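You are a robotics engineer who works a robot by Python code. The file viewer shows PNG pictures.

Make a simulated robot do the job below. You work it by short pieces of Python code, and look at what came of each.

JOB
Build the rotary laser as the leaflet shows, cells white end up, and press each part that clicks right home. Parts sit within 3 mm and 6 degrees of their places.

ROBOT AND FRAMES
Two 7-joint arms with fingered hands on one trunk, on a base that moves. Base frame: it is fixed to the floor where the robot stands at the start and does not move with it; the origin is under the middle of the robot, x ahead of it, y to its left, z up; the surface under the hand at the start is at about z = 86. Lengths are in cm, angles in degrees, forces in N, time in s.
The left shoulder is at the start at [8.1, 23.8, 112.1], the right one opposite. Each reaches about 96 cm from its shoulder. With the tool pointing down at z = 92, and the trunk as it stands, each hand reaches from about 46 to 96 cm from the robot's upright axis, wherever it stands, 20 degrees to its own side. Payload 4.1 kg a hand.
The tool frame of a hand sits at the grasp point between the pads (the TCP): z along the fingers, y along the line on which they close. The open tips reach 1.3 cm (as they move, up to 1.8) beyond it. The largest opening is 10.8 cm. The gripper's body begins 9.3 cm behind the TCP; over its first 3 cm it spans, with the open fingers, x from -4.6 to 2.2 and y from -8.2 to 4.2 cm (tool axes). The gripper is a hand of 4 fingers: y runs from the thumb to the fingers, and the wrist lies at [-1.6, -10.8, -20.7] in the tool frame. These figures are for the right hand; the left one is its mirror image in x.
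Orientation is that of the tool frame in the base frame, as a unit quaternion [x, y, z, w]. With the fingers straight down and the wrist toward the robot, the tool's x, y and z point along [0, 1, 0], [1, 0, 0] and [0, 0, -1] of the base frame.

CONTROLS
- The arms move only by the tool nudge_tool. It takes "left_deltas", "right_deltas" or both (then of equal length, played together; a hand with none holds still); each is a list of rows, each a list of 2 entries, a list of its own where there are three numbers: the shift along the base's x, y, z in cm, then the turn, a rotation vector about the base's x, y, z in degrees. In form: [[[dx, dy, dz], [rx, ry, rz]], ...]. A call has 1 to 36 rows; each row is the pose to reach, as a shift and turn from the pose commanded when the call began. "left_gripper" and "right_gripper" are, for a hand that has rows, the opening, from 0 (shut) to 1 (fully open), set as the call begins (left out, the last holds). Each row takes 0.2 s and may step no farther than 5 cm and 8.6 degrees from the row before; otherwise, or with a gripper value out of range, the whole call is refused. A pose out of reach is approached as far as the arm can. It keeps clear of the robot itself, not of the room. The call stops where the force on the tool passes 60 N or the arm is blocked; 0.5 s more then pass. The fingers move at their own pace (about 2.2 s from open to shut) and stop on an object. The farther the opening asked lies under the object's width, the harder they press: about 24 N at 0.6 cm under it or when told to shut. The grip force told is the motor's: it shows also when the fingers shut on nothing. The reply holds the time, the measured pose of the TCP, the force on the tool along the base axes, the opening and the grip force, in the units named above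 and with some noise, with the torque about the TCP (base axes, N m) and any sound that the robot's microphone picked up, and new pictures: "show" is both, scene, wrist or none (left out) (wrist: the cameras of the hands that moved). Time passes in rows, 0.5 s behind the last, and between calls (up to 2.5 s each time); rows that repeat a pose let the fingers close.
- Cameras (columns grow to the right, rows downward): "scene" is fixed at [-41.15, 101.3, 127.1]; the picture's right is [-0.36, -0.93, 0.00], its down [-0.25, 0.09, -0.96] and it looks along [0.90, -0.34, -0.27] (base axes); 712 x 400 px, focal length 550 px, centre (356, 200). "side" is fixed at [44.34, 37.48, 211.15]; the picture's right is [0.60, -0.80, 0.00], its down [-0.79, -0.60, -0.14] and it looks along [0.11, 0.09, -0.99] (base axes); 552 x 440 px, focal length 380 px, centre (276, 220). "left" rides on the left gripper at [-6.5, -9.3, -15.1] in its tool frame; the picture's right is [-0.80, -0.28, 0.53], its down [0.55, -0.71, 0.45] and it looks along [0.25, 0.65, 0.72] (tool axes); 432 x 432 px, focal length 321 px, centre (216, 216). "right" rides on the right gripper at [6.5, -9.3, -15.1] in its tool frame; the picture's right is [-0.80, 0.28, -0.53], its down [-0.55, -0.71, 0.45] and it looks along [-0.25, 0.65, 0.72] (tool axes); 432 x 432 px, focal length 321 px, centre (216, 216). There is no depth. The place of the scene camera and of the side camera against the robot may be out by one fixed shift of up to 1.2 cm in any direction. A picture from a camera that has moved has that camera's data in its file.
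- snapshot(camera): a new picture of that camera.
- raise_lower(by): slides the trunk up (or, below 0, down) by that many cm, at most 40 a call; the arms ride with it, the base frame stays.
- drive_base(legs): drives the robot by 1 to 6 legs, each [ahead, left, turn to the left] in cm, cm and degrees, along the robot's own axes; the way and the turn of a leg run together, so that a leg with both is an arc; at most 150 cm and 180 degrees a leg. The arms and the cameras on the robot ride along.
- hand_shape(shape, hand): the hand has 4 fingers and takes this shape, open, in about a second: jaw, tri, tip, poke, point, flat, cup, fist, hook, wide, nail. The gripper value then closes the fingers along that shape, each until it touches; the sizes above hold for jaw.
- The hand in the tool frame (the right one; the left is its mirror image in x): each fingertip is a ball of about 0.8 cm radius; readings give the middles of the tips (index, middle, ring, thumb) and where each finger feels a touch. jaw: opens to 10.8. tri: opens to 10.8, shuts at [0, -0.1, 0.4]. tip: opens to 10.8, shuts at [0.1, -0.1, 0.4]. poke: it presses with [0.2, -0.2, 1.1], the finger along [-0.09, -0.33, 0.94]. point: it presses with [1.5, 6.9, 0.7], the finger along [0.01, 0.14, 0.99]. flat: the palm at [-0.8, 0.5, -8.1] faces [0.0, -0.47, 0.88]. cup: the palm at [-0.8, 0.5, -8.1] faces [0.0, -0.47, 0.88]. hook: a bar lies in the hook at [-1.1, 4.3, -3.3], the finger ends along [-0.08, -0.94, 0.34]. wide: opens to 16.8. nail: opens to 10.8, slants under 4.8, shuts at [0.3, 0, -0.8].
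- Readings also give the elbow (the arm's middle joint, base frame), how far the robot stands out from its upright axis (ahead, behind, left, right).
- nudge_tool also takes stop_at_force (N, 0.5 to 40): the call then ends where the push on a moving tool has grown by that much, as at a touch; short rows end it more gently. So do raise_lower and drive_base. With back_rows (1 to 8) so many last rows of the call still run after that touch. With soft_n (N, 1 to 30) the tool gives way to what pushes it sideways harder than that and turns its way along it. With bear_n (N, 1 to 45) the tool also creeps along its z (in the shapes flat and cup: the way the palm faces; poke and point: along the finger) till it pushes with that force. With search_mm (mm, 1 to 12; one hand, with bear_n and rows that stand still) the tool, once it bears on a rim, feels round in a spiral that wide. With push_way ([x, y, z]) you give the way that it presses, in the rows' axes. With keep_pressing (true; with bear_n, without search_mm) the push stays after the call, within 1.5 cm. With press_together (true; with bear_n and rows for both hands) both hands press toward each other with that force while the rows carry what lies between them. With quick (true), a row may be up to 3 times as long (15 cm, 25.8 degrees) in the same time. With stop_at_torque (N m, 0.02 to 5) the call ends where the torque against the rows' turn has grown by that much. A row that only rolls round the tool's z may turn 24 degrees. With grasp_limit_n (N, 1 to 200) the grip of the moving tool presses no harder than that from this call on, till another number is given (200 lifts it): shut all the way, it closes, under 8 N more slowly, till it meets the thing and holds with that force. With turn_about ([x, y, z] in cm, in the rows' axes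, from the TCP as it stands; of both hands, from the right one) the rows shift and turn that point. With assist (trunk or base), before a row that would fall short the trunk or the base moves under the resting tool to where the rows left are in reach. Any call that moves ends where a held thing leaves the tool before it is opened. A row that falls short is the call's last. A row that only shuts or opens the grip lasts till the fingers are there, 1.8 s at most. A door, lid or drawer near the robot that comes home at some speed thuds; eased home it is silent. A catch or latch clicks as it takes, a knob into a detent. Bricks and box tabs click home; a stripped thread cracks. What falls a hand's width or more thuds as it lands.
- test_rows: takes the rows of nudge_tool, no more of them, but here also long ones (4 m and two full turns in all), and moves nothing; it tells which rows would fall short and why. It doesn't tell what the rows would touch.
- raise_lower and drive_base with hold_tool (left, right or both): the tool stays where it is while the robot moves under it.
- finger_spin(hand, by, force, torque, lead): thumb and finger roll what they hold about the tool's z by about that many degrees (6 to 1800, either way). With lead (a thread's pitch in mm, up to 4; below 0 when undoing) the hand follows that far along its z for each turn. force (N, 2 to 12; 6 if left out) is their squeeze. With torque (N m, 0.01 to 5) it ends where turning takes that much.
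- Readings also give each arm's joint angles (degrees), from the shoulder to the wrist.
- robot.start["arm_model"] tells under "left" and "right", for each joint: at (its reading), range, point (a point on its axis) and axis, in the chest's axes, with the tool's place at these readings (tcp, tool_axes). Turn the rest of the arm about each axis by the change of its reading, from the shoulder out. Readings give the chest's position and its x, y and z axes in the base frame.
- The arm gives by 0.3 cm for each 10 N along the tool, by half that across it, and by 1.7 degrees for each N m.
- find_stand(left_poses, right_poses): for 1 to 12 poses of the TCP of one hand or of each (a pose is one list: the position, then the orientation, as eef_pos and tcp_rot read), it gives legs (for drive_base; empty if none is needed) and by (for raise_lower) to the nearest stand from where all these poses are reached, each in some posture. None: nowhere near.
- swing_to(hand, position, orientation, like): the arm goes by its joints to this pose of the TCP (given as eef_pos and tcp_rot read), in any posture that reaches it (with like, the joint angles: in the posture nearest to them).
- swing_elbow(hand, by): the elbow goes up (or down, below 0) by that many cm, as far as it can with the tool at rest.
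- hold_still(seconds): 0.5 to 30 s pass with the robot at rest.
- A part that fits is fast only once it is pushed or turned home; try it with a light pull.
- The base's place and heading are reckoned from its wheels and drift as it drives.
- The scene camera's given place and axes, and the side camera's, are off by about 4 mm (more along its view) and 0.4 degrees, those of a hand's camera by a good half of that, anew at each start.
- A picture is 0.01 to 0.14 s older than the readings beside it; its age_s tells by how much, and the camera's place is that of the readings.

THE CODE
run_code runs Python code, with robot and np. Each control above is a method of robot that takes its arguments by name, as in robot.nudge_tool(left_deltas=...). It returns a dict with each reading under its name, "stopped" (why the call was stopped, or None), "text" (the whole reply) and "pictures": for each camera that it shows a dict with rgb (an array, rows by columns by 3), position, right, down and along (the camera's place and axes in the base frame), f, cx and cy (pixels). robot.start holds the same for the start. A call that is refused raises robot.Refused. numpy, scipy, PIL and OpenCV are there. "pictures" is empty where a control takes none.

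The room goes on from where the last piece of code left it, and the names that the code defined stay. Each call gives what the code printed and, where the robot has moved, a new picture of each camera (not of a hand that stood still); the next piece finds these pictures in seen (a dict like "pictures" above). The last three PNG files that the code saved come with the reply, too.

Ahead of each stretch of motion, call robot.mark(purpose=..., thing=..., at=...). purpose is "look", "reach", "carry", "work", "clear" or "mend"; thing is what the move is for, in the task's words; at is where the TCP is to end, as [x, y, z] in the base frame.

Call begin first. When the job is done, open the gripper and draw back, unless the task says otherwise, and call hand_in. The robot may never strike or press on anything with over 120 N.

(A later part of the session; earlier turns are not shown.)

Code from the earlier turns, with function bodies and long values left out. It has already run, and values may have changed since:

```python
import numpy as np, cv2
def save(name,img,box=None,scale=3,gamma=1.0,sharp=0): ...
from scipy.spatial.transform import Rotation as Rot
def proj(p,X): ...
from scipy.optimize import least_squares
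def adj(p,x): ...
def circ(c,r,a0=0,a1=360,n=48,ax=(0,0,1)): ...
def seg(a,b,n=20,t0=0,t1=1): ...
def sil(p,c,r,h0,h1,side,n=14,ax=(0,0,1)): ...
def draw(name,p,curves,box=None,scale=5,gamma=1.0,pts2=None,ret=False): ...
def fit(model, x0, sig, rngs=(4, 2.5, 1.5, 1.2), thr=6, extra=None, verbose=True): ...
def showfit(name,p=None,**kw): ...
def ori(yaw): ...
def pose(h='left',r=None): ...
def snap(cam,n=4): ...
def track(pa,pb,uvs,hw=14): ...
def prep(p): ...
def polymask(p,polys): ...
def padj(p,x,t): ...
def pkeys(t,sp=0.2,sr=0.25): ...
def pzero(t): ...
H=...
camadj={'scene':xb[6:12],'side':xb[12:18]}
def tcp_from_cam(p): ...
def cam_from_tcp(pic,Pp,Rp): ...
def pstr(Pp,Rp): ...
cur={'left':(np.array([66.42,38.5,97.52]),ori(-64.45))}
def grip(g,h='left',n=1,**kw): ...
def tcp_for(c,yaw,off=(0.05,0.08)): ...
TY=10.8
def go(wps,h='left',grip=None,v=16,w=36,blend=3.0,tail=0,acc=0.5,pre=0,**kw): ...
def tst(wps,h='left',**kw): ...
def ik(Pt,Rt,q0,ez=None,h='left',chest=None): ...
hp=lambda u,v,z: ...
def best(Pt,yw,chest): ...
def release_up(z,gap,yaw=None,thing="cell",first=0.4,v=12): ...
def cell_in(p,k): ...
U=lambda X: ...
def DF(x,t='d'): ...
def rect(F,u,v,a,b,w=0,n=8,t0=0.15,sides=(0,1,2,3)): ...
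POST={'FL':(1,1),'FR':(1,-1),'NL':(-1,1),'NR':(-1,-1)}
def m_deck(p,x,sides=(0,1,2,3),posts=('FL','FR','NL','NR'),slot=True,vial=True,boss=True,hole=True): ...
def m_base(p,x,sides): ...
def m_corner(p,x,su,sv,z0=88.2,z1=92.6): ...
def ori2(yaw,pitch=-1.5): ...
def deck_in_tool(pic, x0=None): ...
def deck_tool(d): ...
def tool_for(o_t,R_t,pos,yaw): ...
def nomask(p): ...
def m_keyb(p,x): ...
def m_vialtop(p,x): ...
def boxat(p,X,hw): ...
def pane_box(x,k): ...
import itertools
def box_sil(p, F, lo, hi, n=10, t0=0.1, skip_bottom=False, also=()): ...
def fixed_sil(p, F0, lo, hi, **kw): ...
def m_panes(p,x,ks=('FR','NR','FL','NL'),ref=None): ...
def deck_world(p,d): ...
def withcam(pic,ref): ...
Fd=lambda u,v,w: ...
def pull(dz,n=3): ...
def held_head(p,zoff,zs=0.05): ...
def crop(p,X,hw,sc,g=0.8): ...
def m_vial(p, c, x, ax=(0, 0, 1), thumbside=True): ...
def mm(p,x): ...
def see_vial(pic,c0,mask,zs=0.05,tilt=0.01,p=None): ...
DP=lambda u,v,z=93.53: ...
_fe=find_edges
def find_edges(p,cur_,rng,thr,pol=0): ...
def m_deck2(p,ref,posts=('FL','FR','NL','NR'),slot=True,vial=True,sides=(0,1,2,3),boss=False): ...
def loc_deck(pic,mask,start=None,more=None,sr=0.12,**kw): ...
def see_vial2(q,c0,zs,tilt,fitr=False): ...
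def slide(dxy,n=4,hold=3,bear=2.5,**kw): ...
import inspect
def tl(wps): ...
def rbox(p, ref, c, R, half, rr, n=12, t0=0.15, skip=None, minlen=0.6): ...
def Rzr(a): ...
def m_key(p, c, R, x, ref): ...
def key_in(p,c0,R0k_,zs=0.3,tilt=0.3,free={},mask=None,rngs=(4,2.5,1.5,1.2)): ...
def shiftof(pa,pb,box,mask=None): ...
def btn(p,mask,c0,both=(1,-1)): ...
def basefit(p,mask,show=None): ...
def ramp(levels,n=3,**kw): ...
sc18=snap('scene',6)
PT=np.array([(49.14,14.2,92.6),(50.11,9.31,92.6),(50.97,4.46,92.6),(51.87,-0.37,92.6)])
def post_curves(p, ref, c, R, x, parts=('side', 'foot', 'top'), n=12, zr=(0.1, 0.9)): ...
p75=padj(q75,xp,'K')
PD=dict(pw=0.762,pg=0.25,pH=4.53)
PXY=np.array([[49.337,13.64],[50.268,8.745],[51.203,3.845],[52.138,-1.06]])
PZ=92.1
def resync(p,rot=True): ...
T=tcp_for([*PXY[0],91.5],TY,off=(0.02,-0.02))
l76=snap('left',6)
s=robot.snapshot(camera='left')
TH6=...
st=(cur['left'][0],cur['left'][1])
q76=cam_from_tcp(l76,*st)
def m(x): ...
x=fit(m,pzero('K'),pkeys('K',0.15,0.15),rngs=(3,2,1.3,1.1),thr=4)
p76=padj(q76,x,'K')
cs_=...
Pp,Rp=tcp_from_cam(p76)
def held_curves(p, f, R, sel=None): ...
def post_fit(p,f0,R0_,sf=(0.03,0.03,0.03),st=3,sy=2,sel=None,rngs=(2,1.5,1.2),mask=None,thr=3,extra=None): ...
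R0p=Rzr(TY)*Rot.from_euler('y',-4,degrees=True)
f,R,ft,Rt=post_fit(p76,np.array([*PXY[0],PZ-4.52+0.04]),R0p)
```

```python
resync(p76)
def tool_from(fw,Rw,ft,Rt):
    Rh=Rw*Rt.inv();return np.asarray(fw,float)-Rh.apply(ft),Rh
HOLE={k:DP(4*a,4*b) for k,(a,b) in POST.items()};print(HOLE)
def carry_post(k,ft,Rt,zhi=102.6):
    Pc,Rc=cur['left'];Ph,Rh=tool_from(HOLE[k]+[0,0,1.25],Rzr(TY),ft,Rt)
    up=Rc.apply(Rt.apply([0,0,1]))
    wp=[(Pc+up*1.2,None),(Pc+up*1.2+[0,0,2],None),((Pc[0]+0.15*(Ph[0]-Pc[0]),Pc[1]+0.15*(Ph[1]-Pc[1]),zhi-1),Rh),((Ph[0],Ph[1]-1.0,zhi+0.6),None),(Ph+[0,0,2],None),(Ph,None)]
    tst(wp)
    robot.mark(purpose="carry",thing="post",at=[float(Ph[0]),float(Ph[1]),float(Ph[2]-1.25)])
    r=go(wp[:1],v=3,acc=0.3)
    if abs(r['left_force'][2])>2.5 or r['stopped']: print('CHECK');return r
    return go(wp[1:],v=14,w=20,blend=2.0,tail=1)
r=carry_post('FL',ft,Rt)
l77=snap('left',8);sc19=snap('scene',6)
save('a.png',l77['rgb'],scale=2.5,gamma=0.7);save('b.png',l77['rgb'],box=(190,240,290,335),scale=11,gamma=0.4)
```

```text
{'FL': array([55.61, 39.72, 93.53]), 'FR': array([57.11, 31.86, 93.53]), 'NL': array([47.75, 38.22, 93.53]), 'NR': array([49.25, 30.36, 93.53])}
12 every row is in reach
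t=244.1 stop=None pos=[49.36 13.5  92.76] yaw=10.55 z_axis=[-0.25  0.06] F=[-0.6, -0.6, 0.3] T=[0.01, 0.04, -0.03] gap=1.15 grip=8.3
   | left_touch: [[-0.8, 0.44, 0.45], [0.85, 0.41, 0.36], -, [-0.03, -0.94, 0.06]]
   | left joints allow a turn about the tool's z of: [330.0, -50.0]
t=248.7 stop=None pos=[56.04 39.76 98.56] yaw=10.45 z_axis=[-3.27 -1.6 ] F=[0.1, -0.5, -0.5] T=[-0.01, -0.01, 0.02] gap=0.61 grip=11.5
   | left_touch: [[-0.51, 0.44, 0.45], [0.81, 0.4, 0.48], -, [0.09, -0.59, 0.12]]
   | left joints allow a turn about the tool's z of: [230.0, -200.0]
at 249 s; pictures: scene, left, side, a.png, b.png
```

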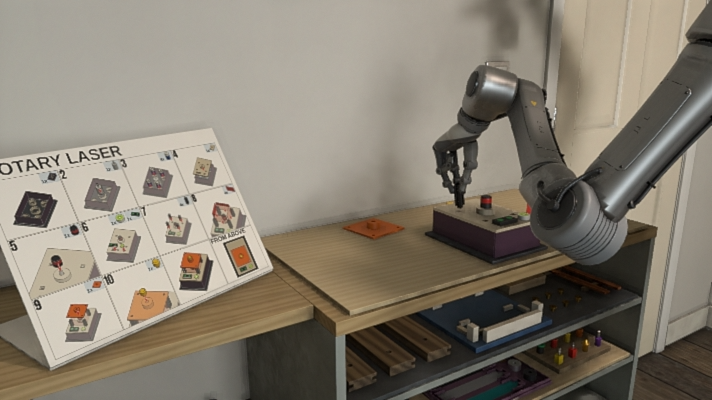

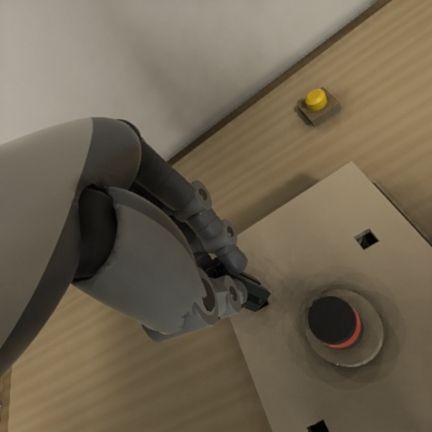

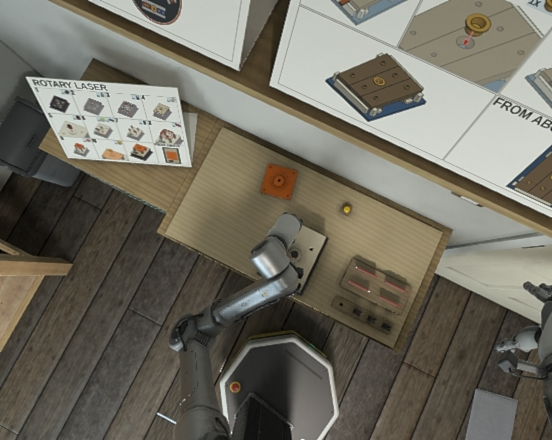

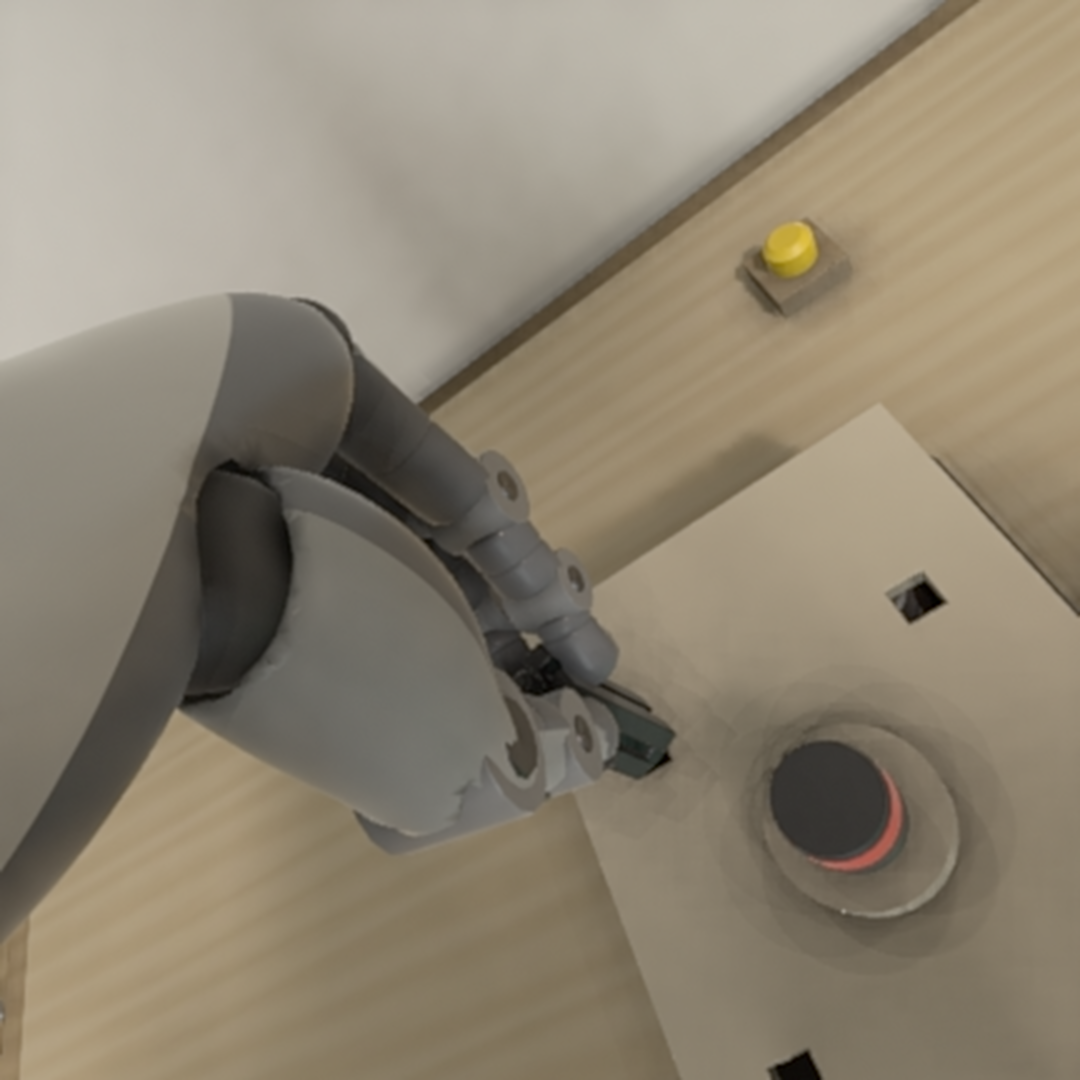

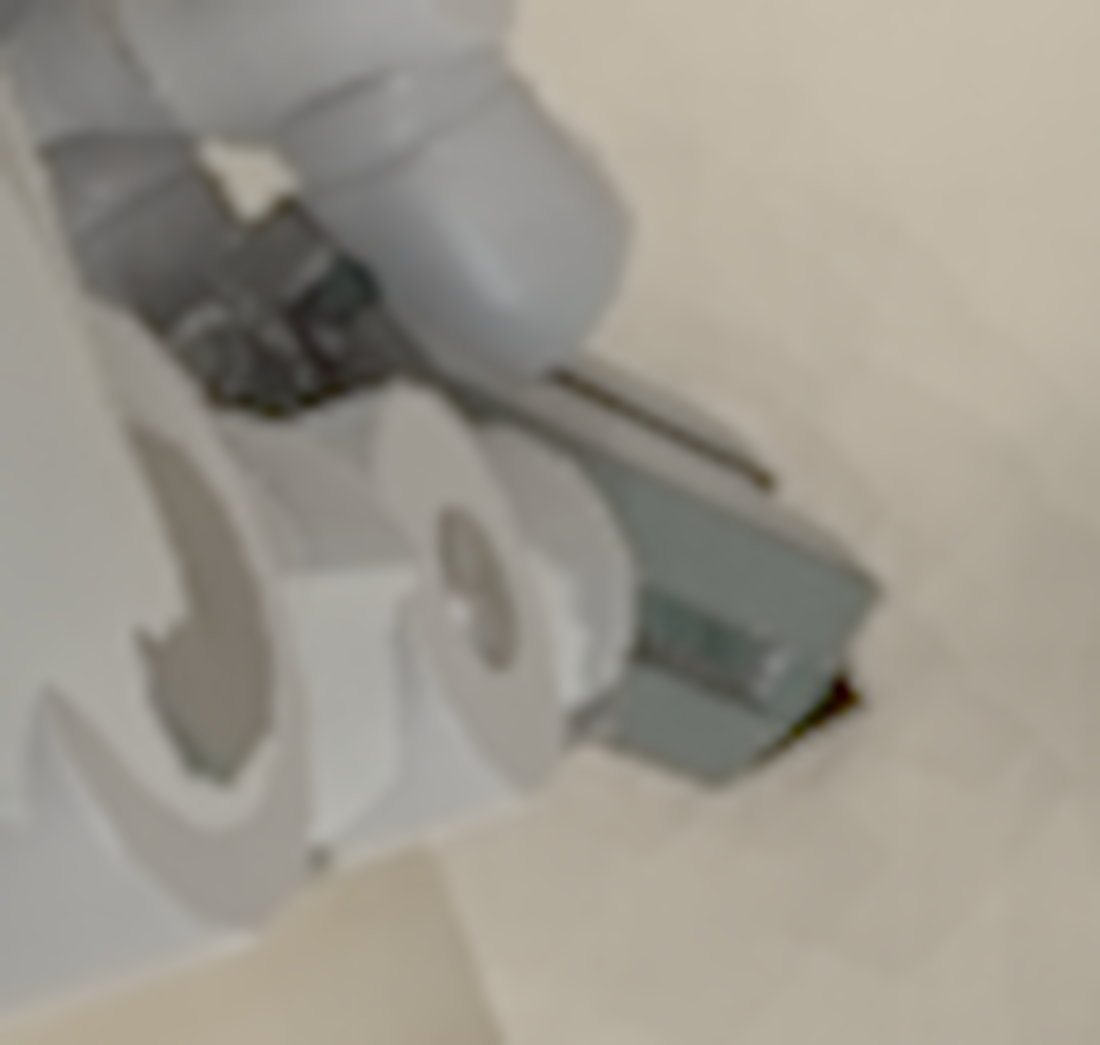

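```python
HP7=[(0,140),(95,115),(135,122),(146,138),(205,182),(236,222),(250,262),(274,290),(272,308),(256,315),(244,312),(215,325),(150,345),(135,325),(70,292),(0,375)]
st=(cur['left'][0],pose()[1])
p77=loc_deck(l77,[HP7],start=st,posts=('FR','NL'),vial=False,slot=False,sides=(0,1,3),sr=0.2,boss=False)
showfit('b.png',box=(200,140,432,432),scale=3.6,gamma=0.6)
def pts_fit(p,obs,f0,R0_,sf=0.3,st=6,sy=25):
    def g(v): return v[:3],Rot.from_rotvec(np.radians(v[3:]))*R0_
    def fn(v):
        f,R=g(v);return np.r_[np.concatenate([(proj(p,(f+R.apply(a))[None])[0]-uv)/0.5 for a,uv in obs]),(v[:3]-f0)/sf,v[3:]/[st,st,sy]]
    so=least_squares(fn,np.r_[f0,0,0,0]);print(np.round(so.fun[:-6]*0.5,1));return g(so.x)
w=0.73;h=4.52
zz=lambda u,v:np.array([u,v])/11+[190,240]
obs=[((-w,-w,0),zz(885,592)),((-w,w,0),zz(715,790)),((w,-w,h),zz(295,197)),((0,0,h+0.45),zz(222,362)),((0.25,-w,0),zz(778,490))]
f,R=pts_fit(p77,obs,HOLE['FL']+[0,0,1.25],Rzr(TY))
print(f,R.apply([0,0,57.3]),np.degrees(np.arctan2(*R.apply([1,0,0])[1::-1])))
def wire(f,R,w=0.75,g=0.25,h=4.52,pg=0.45,pl=0.55):
    F=lambda a,b,z:f+R.apply([a,b,z]);o=[]
    for sa,sb in itertools.product((1,-1),(1,-1)):
        for z in(0,h): o.append(np.array([F(sa*w,sb*w,z),F(sa*w,sb*g,z),F(sa*g,sb*g,z),F(sa*g,sb*w,z),F(sa*w,sb*w,z)]))
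        o.append(np.array([F(sa*w,sb*w,0),F(sa*w,sb*w,h)]))
    o.append(np.array([F(pg,pg,-pl),F(pg,-pg,-pl),F(-pg,-pg,-pl),F(-pg,pg,-pl),F(pg,pg,-pl)]))
    o.append(circ(F(0,0,h+0.45),0.22,ax=R.apply([0,0,1])))
    return o
hole=lambda k:np.array([HOLE[k]+Rzr(TY).apply([a*0.516,b*0.516,0]) for a,b in((1,1),(1,-1),(-1,-1),(-1,1),(1,1))])
draw('a.png',p77,wire(f,R)+[hole('FL')],box=(190,240,290,335),scale=11,gamma=0.4)
```

```text
Kx=-0.044(0.048) Ky=-0.058(0.058) Kz=0.037(0.024) Ka=-0.017(0.143) Kb=-0.096(0.121) Kc=-0.169(0.060)
n 73 med|r| 0.07
vision TCP [55.87 39.72 98.73] yaw=10.28 zax=[-3.18 -1.61]  | cur [55.87 39.8  98.68] yaw=10.45 zax=[-3.27 -1.6 ]
b.png box (200, 140, 432, 432) scale 3.6
[-0.4  0.4  0.3 -0.2 -0.1 -0.2  0.1  0.1 -0.1 -0.1]
[55.61 39.42 94.81] [ 3.01  5.17 56.99] 29.12677695845854
a.png box (190, 240, 290, 335) scale 11
at 249 s; pictures: b.png, a.png
```

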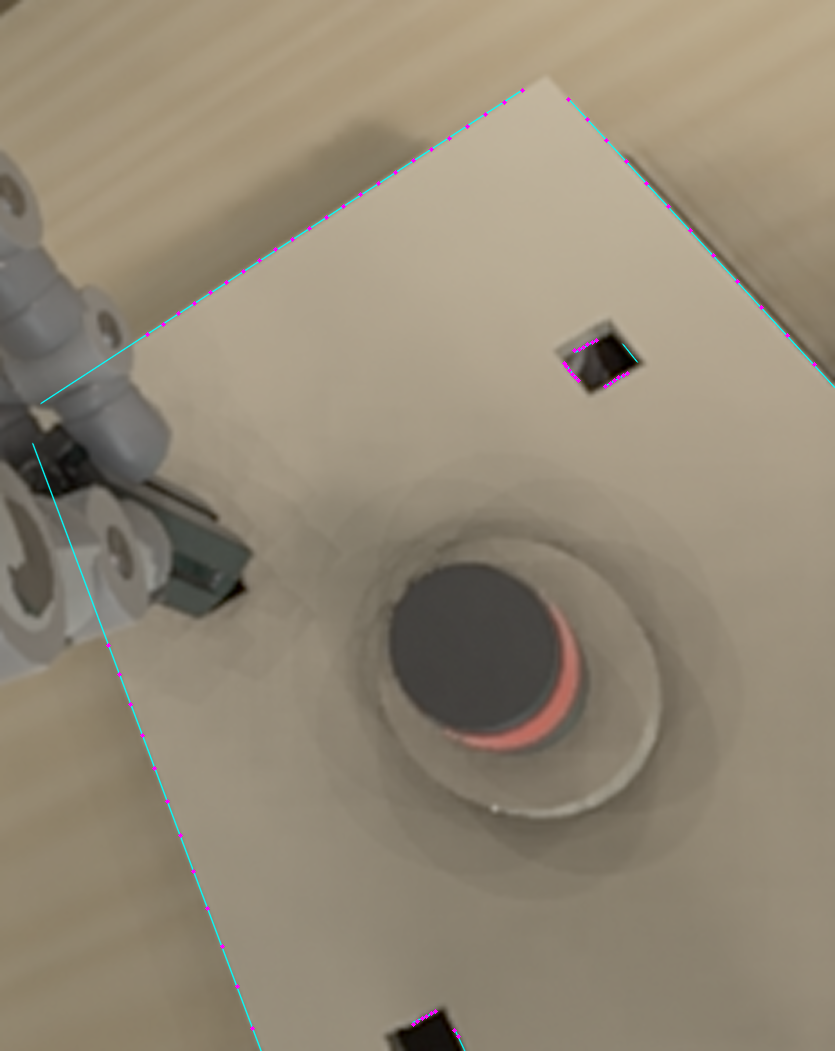

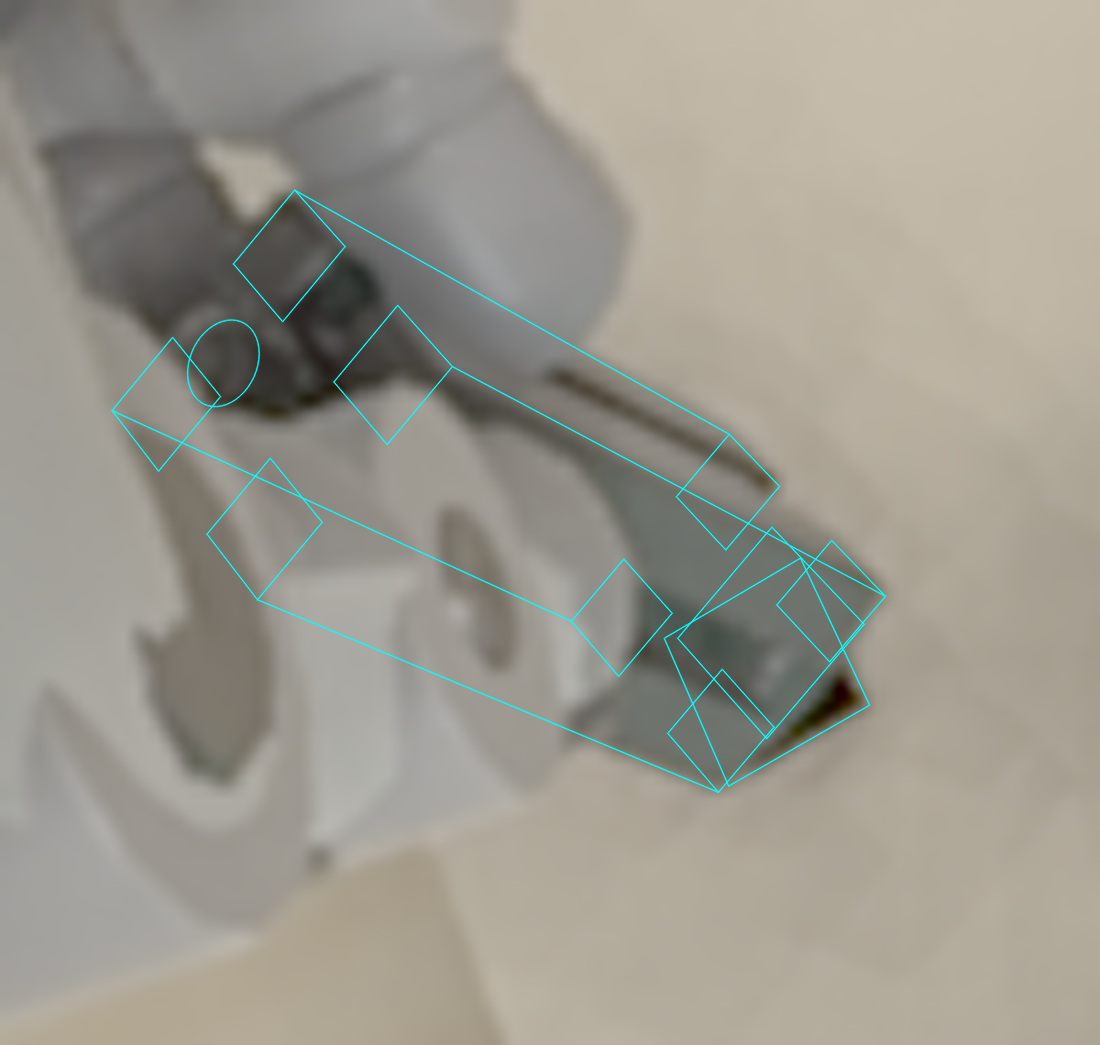

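```python
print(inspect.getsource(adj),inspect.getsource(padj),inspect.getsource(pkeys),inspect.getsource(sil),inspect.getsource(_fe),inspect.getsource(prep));print(camadj['scene'])
save('a.png',sc19['rgb'],box=(440,170,505,220),scale=18,gamma=0.6)
```

```text
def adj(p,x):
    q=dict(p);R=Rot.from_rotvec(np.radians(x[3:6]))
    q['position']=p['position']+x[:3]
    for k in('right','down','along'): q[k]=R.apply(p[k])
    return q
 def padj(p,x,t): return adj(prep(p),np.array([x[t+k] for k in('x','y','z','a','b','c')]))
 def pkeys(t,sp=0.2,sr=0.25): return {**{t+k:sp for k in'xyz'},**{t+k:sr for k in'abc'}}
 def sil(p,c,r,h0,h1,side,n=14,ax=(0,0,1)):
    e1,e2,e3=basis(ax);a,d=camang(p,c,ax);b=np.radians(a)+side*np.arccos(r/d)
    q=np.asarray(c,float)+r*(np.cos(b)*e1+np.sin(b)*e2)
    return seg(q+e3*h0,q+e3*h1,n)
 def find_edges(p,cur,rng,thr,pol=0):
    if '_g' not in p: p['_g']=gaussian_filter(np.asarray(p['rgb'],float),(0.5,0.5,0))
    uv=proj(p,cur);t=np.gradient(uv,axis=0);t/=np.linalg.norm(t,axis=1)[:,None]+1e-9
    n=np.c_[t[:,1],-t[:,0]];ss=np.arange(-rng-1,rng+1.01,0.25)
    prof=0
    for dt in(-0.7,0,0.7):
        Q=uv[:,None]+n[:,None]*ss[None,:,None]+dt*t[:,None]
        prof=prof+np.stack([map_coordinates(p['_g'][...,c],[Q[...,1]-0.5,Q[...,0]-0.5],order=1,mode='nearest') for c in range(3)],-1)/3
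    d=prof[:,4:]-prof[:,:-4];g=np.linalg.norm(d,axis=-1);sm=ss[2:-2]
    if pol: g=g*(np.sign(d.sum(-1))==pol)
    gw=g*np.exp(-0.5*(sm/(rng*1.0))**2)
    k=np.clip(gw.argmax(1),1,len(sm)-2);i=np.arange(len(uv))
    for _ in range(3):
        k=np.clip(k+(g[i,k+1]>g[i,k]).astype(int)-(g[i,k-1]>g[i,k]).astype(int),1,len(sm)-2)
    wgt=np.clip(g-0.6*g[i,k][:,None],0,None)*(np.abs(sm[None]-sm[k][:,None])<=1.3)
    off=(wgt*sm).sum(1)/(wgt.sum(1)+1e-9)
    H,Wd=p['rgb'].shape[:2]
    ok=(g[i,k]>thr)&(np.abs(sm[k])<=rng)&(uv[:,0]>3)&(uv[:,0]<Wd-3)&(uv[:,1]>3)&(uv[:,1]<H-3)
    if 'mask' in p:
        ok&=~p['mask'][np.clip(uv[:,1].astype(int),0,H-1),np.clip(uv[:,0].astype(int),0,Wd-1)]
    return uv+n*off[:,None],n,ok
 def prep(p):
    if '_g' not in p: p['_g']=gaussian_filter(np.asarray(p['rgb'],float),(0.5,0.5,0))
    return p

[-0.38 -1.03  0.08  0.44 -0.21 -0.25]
at 249 s; pictures: a.png
```

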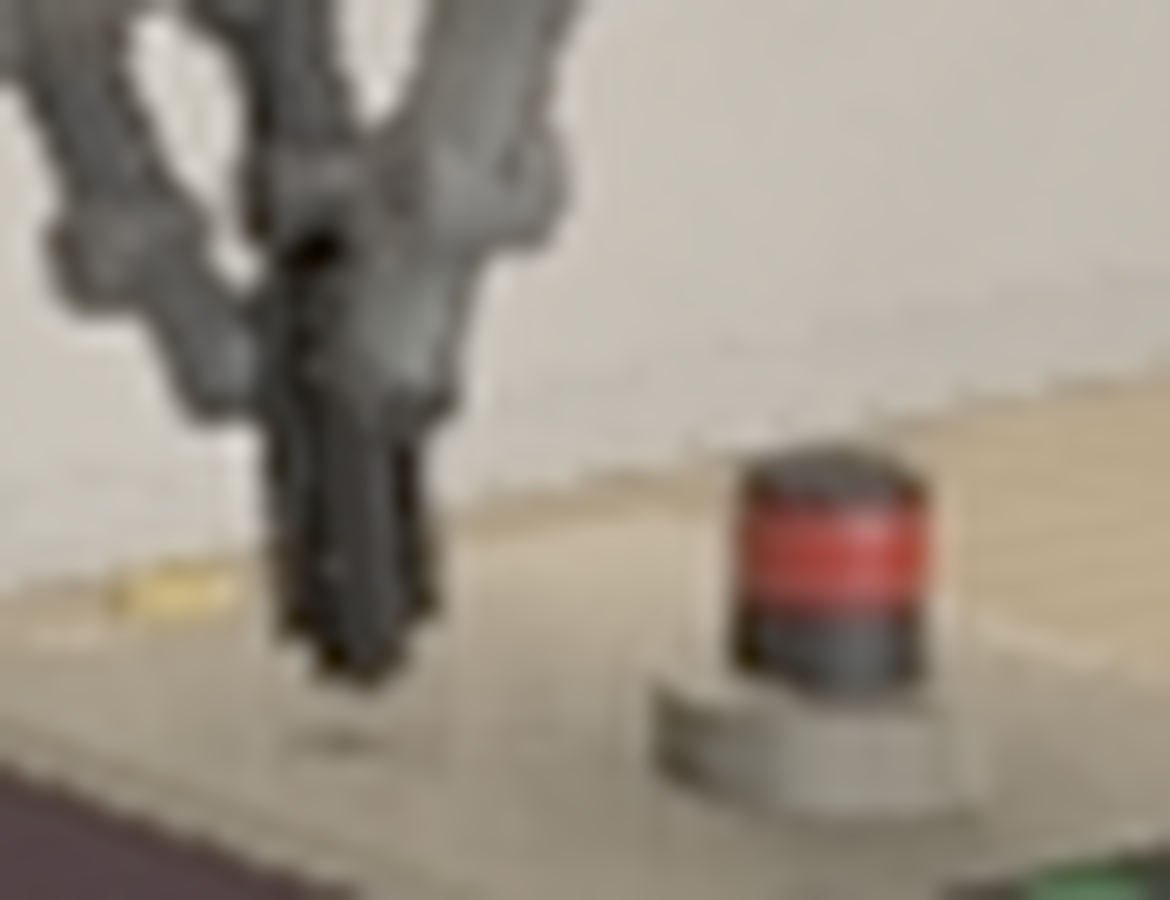

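```python
Hc3=np.array([H['hx'],H['hy'],0.])
a18=adj(prep(sc18),camadj['scene']);a19=adj(prep(sc19),camadj['scene'])
def m(x):
    p=padj(a18,x,'S');q=padj(a19,x,'S')
    o=[(p,seg(DP(9.5,6.5,92.93),DP(-9.5,6.5,92.93),30,0.05,0.95)),(p,seg(DP(-9.5,6.5,92.93),DP(-9.5,-6.5,92.93),24,0.05,0.95)),
       (p,seg(DP(9.48,6.47,88.0),DP(9.48,6.47,92.7),12)),(p,seg(DP(-9.48,-6.47,88.0),DP(-9.48,-6.47,92.7),12))]
    o+=[(q,sil(a19,Hc3+[0,0,94.85],1.137,0.1,1.0,s_,8)) for s_ in(1,-1)]
    return o
x=fit(m,pzero('S'),pkeys('S',0.3,0.3),rngs=(3,2,1.3),thr=6)
SCA=padj(a19,x,'S')
def scn(pic):
    q=dict(prep(pic));q.update({k:SCA[k] for k in('position','right','down','along')});return q
draw('b.png',scn(sc19),[c_[1] for c_ in fit.M]+[hole('FL'),hole('NL')]+wire(f,R),box=(428,175,550,265),scale=10,gamma=0.6)
def post_edges(p,ref,f,R,names):
    w,g,h=0.75,0.215,4.52;F=lambda a,b,z:f+R.apply([a,b,z]);V=lambda a,b,t0,t1,n=12:seg(F(a,b,h),F(a,b,0),n,t0,t1)
    C={'sil':lambda:V(w,-w,0.62,0.92,8),'g1':lambda:V(g,-w,0.5,0.92),'cor':lambda:V(-w+.015,-w+.015,0.4,0.92),'sil2':lambda:V(-w,w,0.75,0.95,8),
       'f1':lambda:seg(F(-w,-w,0),F(-w,-g,0),6,0.2,0.8),'f4':lambda:seg(F(-w,w,0),F(-w,g,0),6,0.15,0.6),'f2':lambda:seg(F(-w,-w,0),F(-g,-w,0),6,0.2,0.8),
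       't1':lambda:seg(F(w,-w,h),F(w,-g,h),6,0.2,0.7),'t2':lambda:seg(F(g,-w,h),F(g,-g,h),6,0.15,0.6),'t3':lambda:seg(F(-g,-w,h),F(-g,-g,h),6,0.15,0.6)}
    return [(p,C[k]()) for k in names]
def scene_post(p,ref,f,R,zt=2.2):
    cl=ref[1].inv().apply(p['position']-ref[0]);out=[];w=0.74
    vis={(0,1):cl[0]>0,(0,-1):cl[0]<0,(1,1):cl[1]>0,(1,-1):cl[1]<0}
    for sa,sb in itertools.product((1,-1),(1,-1)):
        if vis[(0,sa)]!=vis[(1,sb)]: out.append((p,seg(f+R.apply([sa*w,sb*w,0.25]),f+R.apply([sa*w,sb*w,zt]),12)))
    return out
def post_fit2(p,sc,f0,R0_,names,gc=None,rngs=(1.8,1.4,1.1),sy=4,st=4,sf=0.15):
    q=dict(p);q.pop('mask',None);Pp,Rp=tcp_from_cam(q);s=scn(sc) if sc is not None else None
    RR=lambda x:Rot.from_rotvec(np.radians([x['ra'],x['rb'],x['rc']]))*R0_;FF=lambda x:np.array([x['x'],x['y'],x['z']])
    def m(x): return post_edges(q,None,FF(x),RR(x),names)+(scene_post(s,(f0,R0_),FF(x)+x['so']*s['right'],RR(x)) if s else [])
    def ex(x):
        if gc is None: return []
        a=Rp.inv().apply(FF(x)-Pp);d=Rp.inv().apply(RR(x).apply([0,0,1]));c=a+d*(0.35-a[2])/d[2]
        return (c[:2]-gc)/0.06
    x=fit(m,dict(x=f0[0],y=f0[1],z=f0[2],ra=0,rb=0,rc=0,so=0),dict(x=sf,y=sf,z=sf,ra=st,rb=st,rc=sy,so=0.02),rngs=rngs,thr=3,extra=ex)
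    f=FF(x);R=RR(x);ft=Rp.inv().apply(f-Pp);Rt=Rp.inv()*R
    print('foot in tool',ft,'top in tool',ft+Rt.apply([0,0,4.52]),'up in tool',Rt.apply([0,0,57.3])[:2],'a in tool x',round(Rt.apply([57.3,0,0])[0],2))
    print('world foot',f,'peg end',f-R.apply([0,0,0.55]),'up (x,y)',R.apply([0,0,57.3])[:2],'yaw',round(np.degrees(np.arctan2(*R.apply([1,0,0])[1::-1])),2))
    post_fit2.q=q;post_fit2.s=s
    return f,R,ft,Rt
f,R,ft,Rt=post_fit2(p77,sc19,f,R,('sil','g1','cor','sil2','f1','f4','f2','t1','t2','t3'),gc=(0.12,0.12))
showfit('a.png',p=post_fit2.q,box=(190,240,290,335),scale=11,gamma=0.4)
showfit('c.png',p=post_fit2.s,box=(445,180,480,215),scale=24,gamma=0.6)
```

```text
Sx=-0.480(0.206) Sy=0.182(0.249) Sz=0.176(0.231) Sa=-0.009(0.120) Sb=0.025(0.104) Sc=0.035(0.124)
n 93 med|r| 0.06
b.png box (428, 175, 550, 265) scale 10
x=55.602(0.016) y=39.384(0.014) z=94.746(0.037) ra=-1.164(0.351) rb=1.610(0.343) rc=0.303(0.558) so=0.001(0.018)
n 91 med|r| 0.23
foot in tool [-0.21 -0.09  4.  ] top in tool [ 0.14  0.09 -0.5 ] up in tool [4.41 2.24] a in tool x 18.7
world foot [55.6  39.38 94.75] peg end [55.56 39.32 94.2 ] up (x,y) [4.58 6.34] yaw 29.41
a.png box (190, 240, 290, 335) scale 11
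c.png box (445, 180, 480, 215) scale 24
at 249 s; pictures: b.png, a.png, c.png
```

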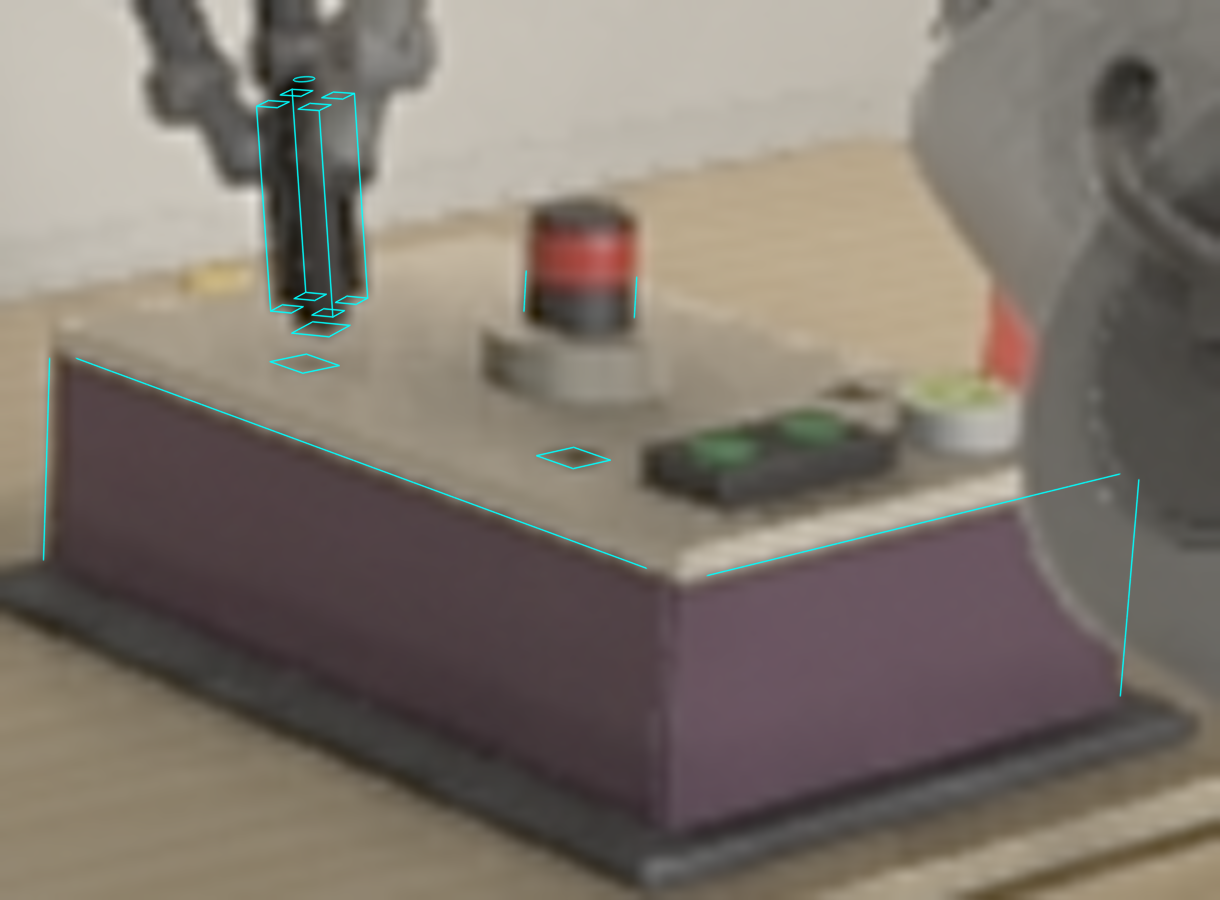

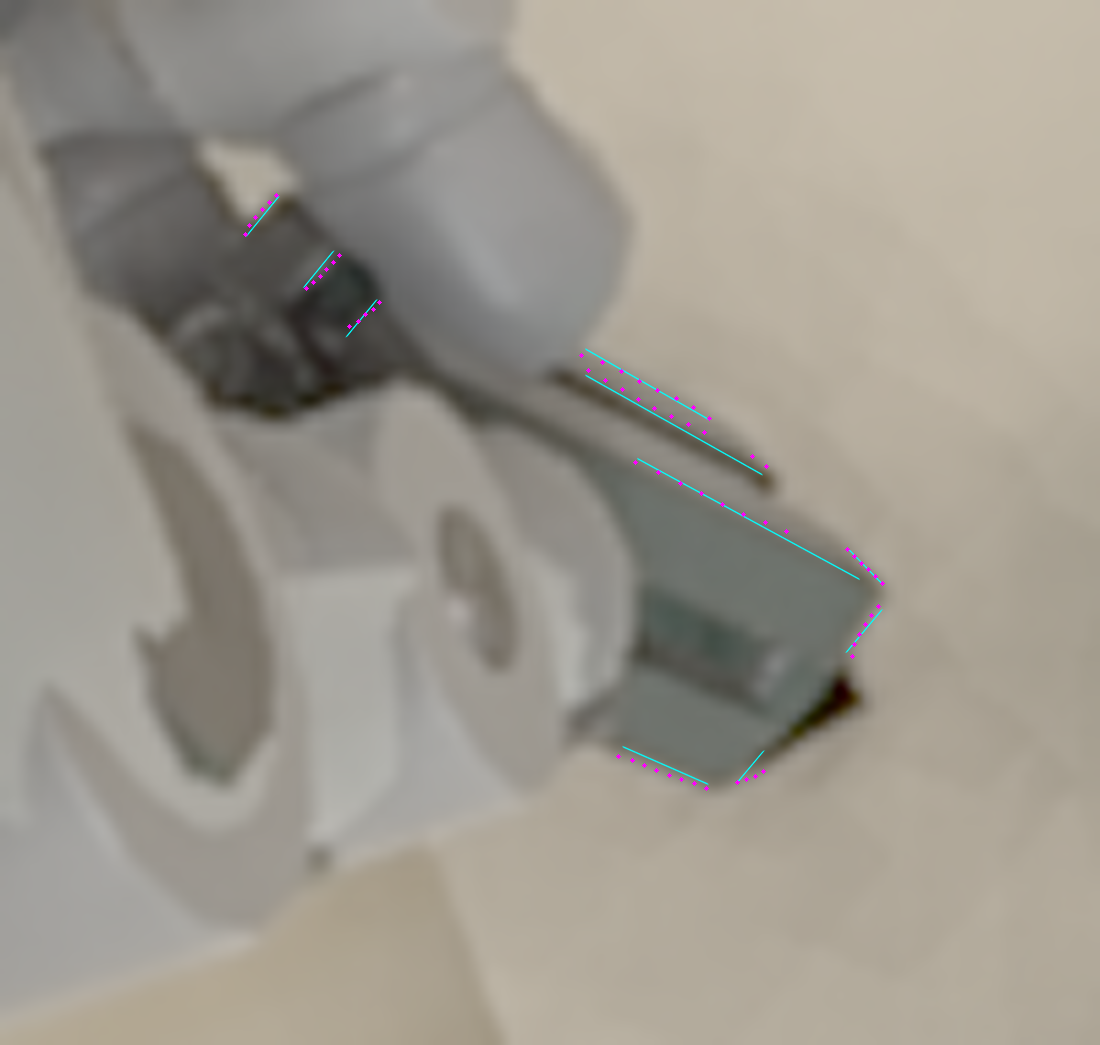

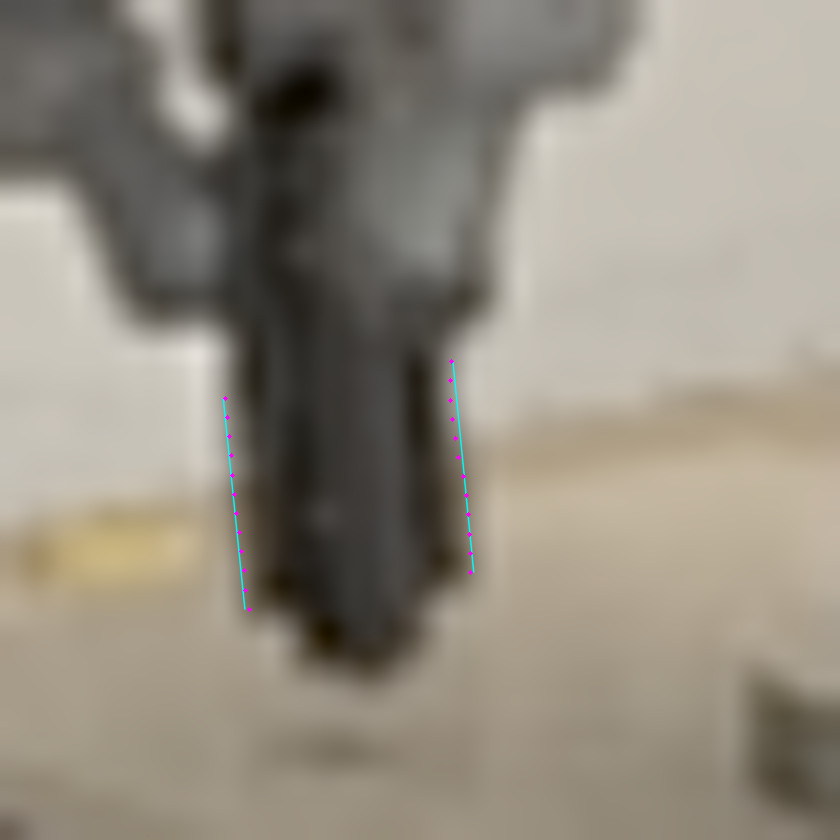

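```python
resync(p77)
Ph,Rh=tool_from(HOLE['FL']+[0,0,0.95],Rzr(TY),ft,Rt);print(pstr(Ph,Rh))
tst([(Ph,Rh)])
r=go([(Ph,Rh)],v=4,w=18,acc=0.4,tail=1)
l78=snap('left',8);sc20=snap('scene',8)
st=(cur['left'][0],cur['left'][1])
p78=loc_deck(l78,[HP7],start=st,posts=('FR','NL','NR'),vial=False,slot=False,sides=(0,1,3),sr=0.3,boss=False)
showfit('b.png',box=(200,110,432,432),scale=3.2,gamma=0.6)
print(track(l77,l78,[(262,298),(213,262)],hw=9))
Pp,Rp=tcp_from_cam(p78)
NAMES=('sil','cor','sil2','f1','f4','f2','t1','t2','t3')
f,R,ft2,Rt2=post_fit2(p78,sc20,Pp+Rp.apply(ft),Rp*Rt,NAMES,gc=(0.12,0.1))
draw('a.png',p78,wire(f,R)+[hole('FL')],box=(190,240,290,335),scale=11,gamma=0.4)
showfit('c.png',p=post_fit2.s,box=(445,180,480,215),scale=24,gamma=0.6);print(HOLE['FL'])
```

```text
[55.53 39.63 98.48] yaw=-8.48 zax=[2.86 4.04]
6 every row is in reach
t=251.0 stop=None pos=[55.77 39.52 98.48] yaw=-8.03 z_axis=[2.79 3.94] F=[-0.1, 0.3, 0.3] T=[0.01, -0.03, 0.0] gap=0.56 grip=11.9
   | left_touch: [[-0.61, 0.37, 0.37], [0.74, 0.38, 0.45], -, [0.14, -0.65, 0.13]]
   | left joints allow a turn about the tool's z of: [220.0, -230.0]
Kx=0.001(0.038) Ky=0.004(0.056) Kz=-0.014(0.030) Ka=-0.126(0.148) Kb=-0.163(0.114) Kc=0.290(0.055)
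n 93 med|r| 0.11
vision TCP [55.54 39.66 98.49] yaw=-8.18 zax=[3.   3.93]  | cur [55.53 39.63 98.48] yaw=-8.48 zax=[2.86 4.04]
b.png box (200, 110, 432, 432) scale 3.2
[[1.85 0.94]
 [0.92 0.03]]
x=55.574(0.022) y=39.750(0.014) z=94.470(0.040) ra=0.487(0.376) rb=0.597(0.317) rc=-2.103(0.551) so=0.006(0.018)
n 83 med|r| 0.22
foot in tool [-0.21 -0.15  4.01] top in tool [ 0.11  0.08 -0.49] up in tool [4.01 2.9 ] a in tool x 16.67
world foot [55.57 39.75 94.47] peg end [55.57 39.75 93.92] up (x,y) [ 0.43 -0.37] yaw 8.99
a.png box (190, 240, 290, 335) scale 11
c.png box (445, 180, 480, 215) scale 24
[55.61 39.72 93.53]
at 251 s; pictures: scene, left, side, b.png, a.png, c.png
```

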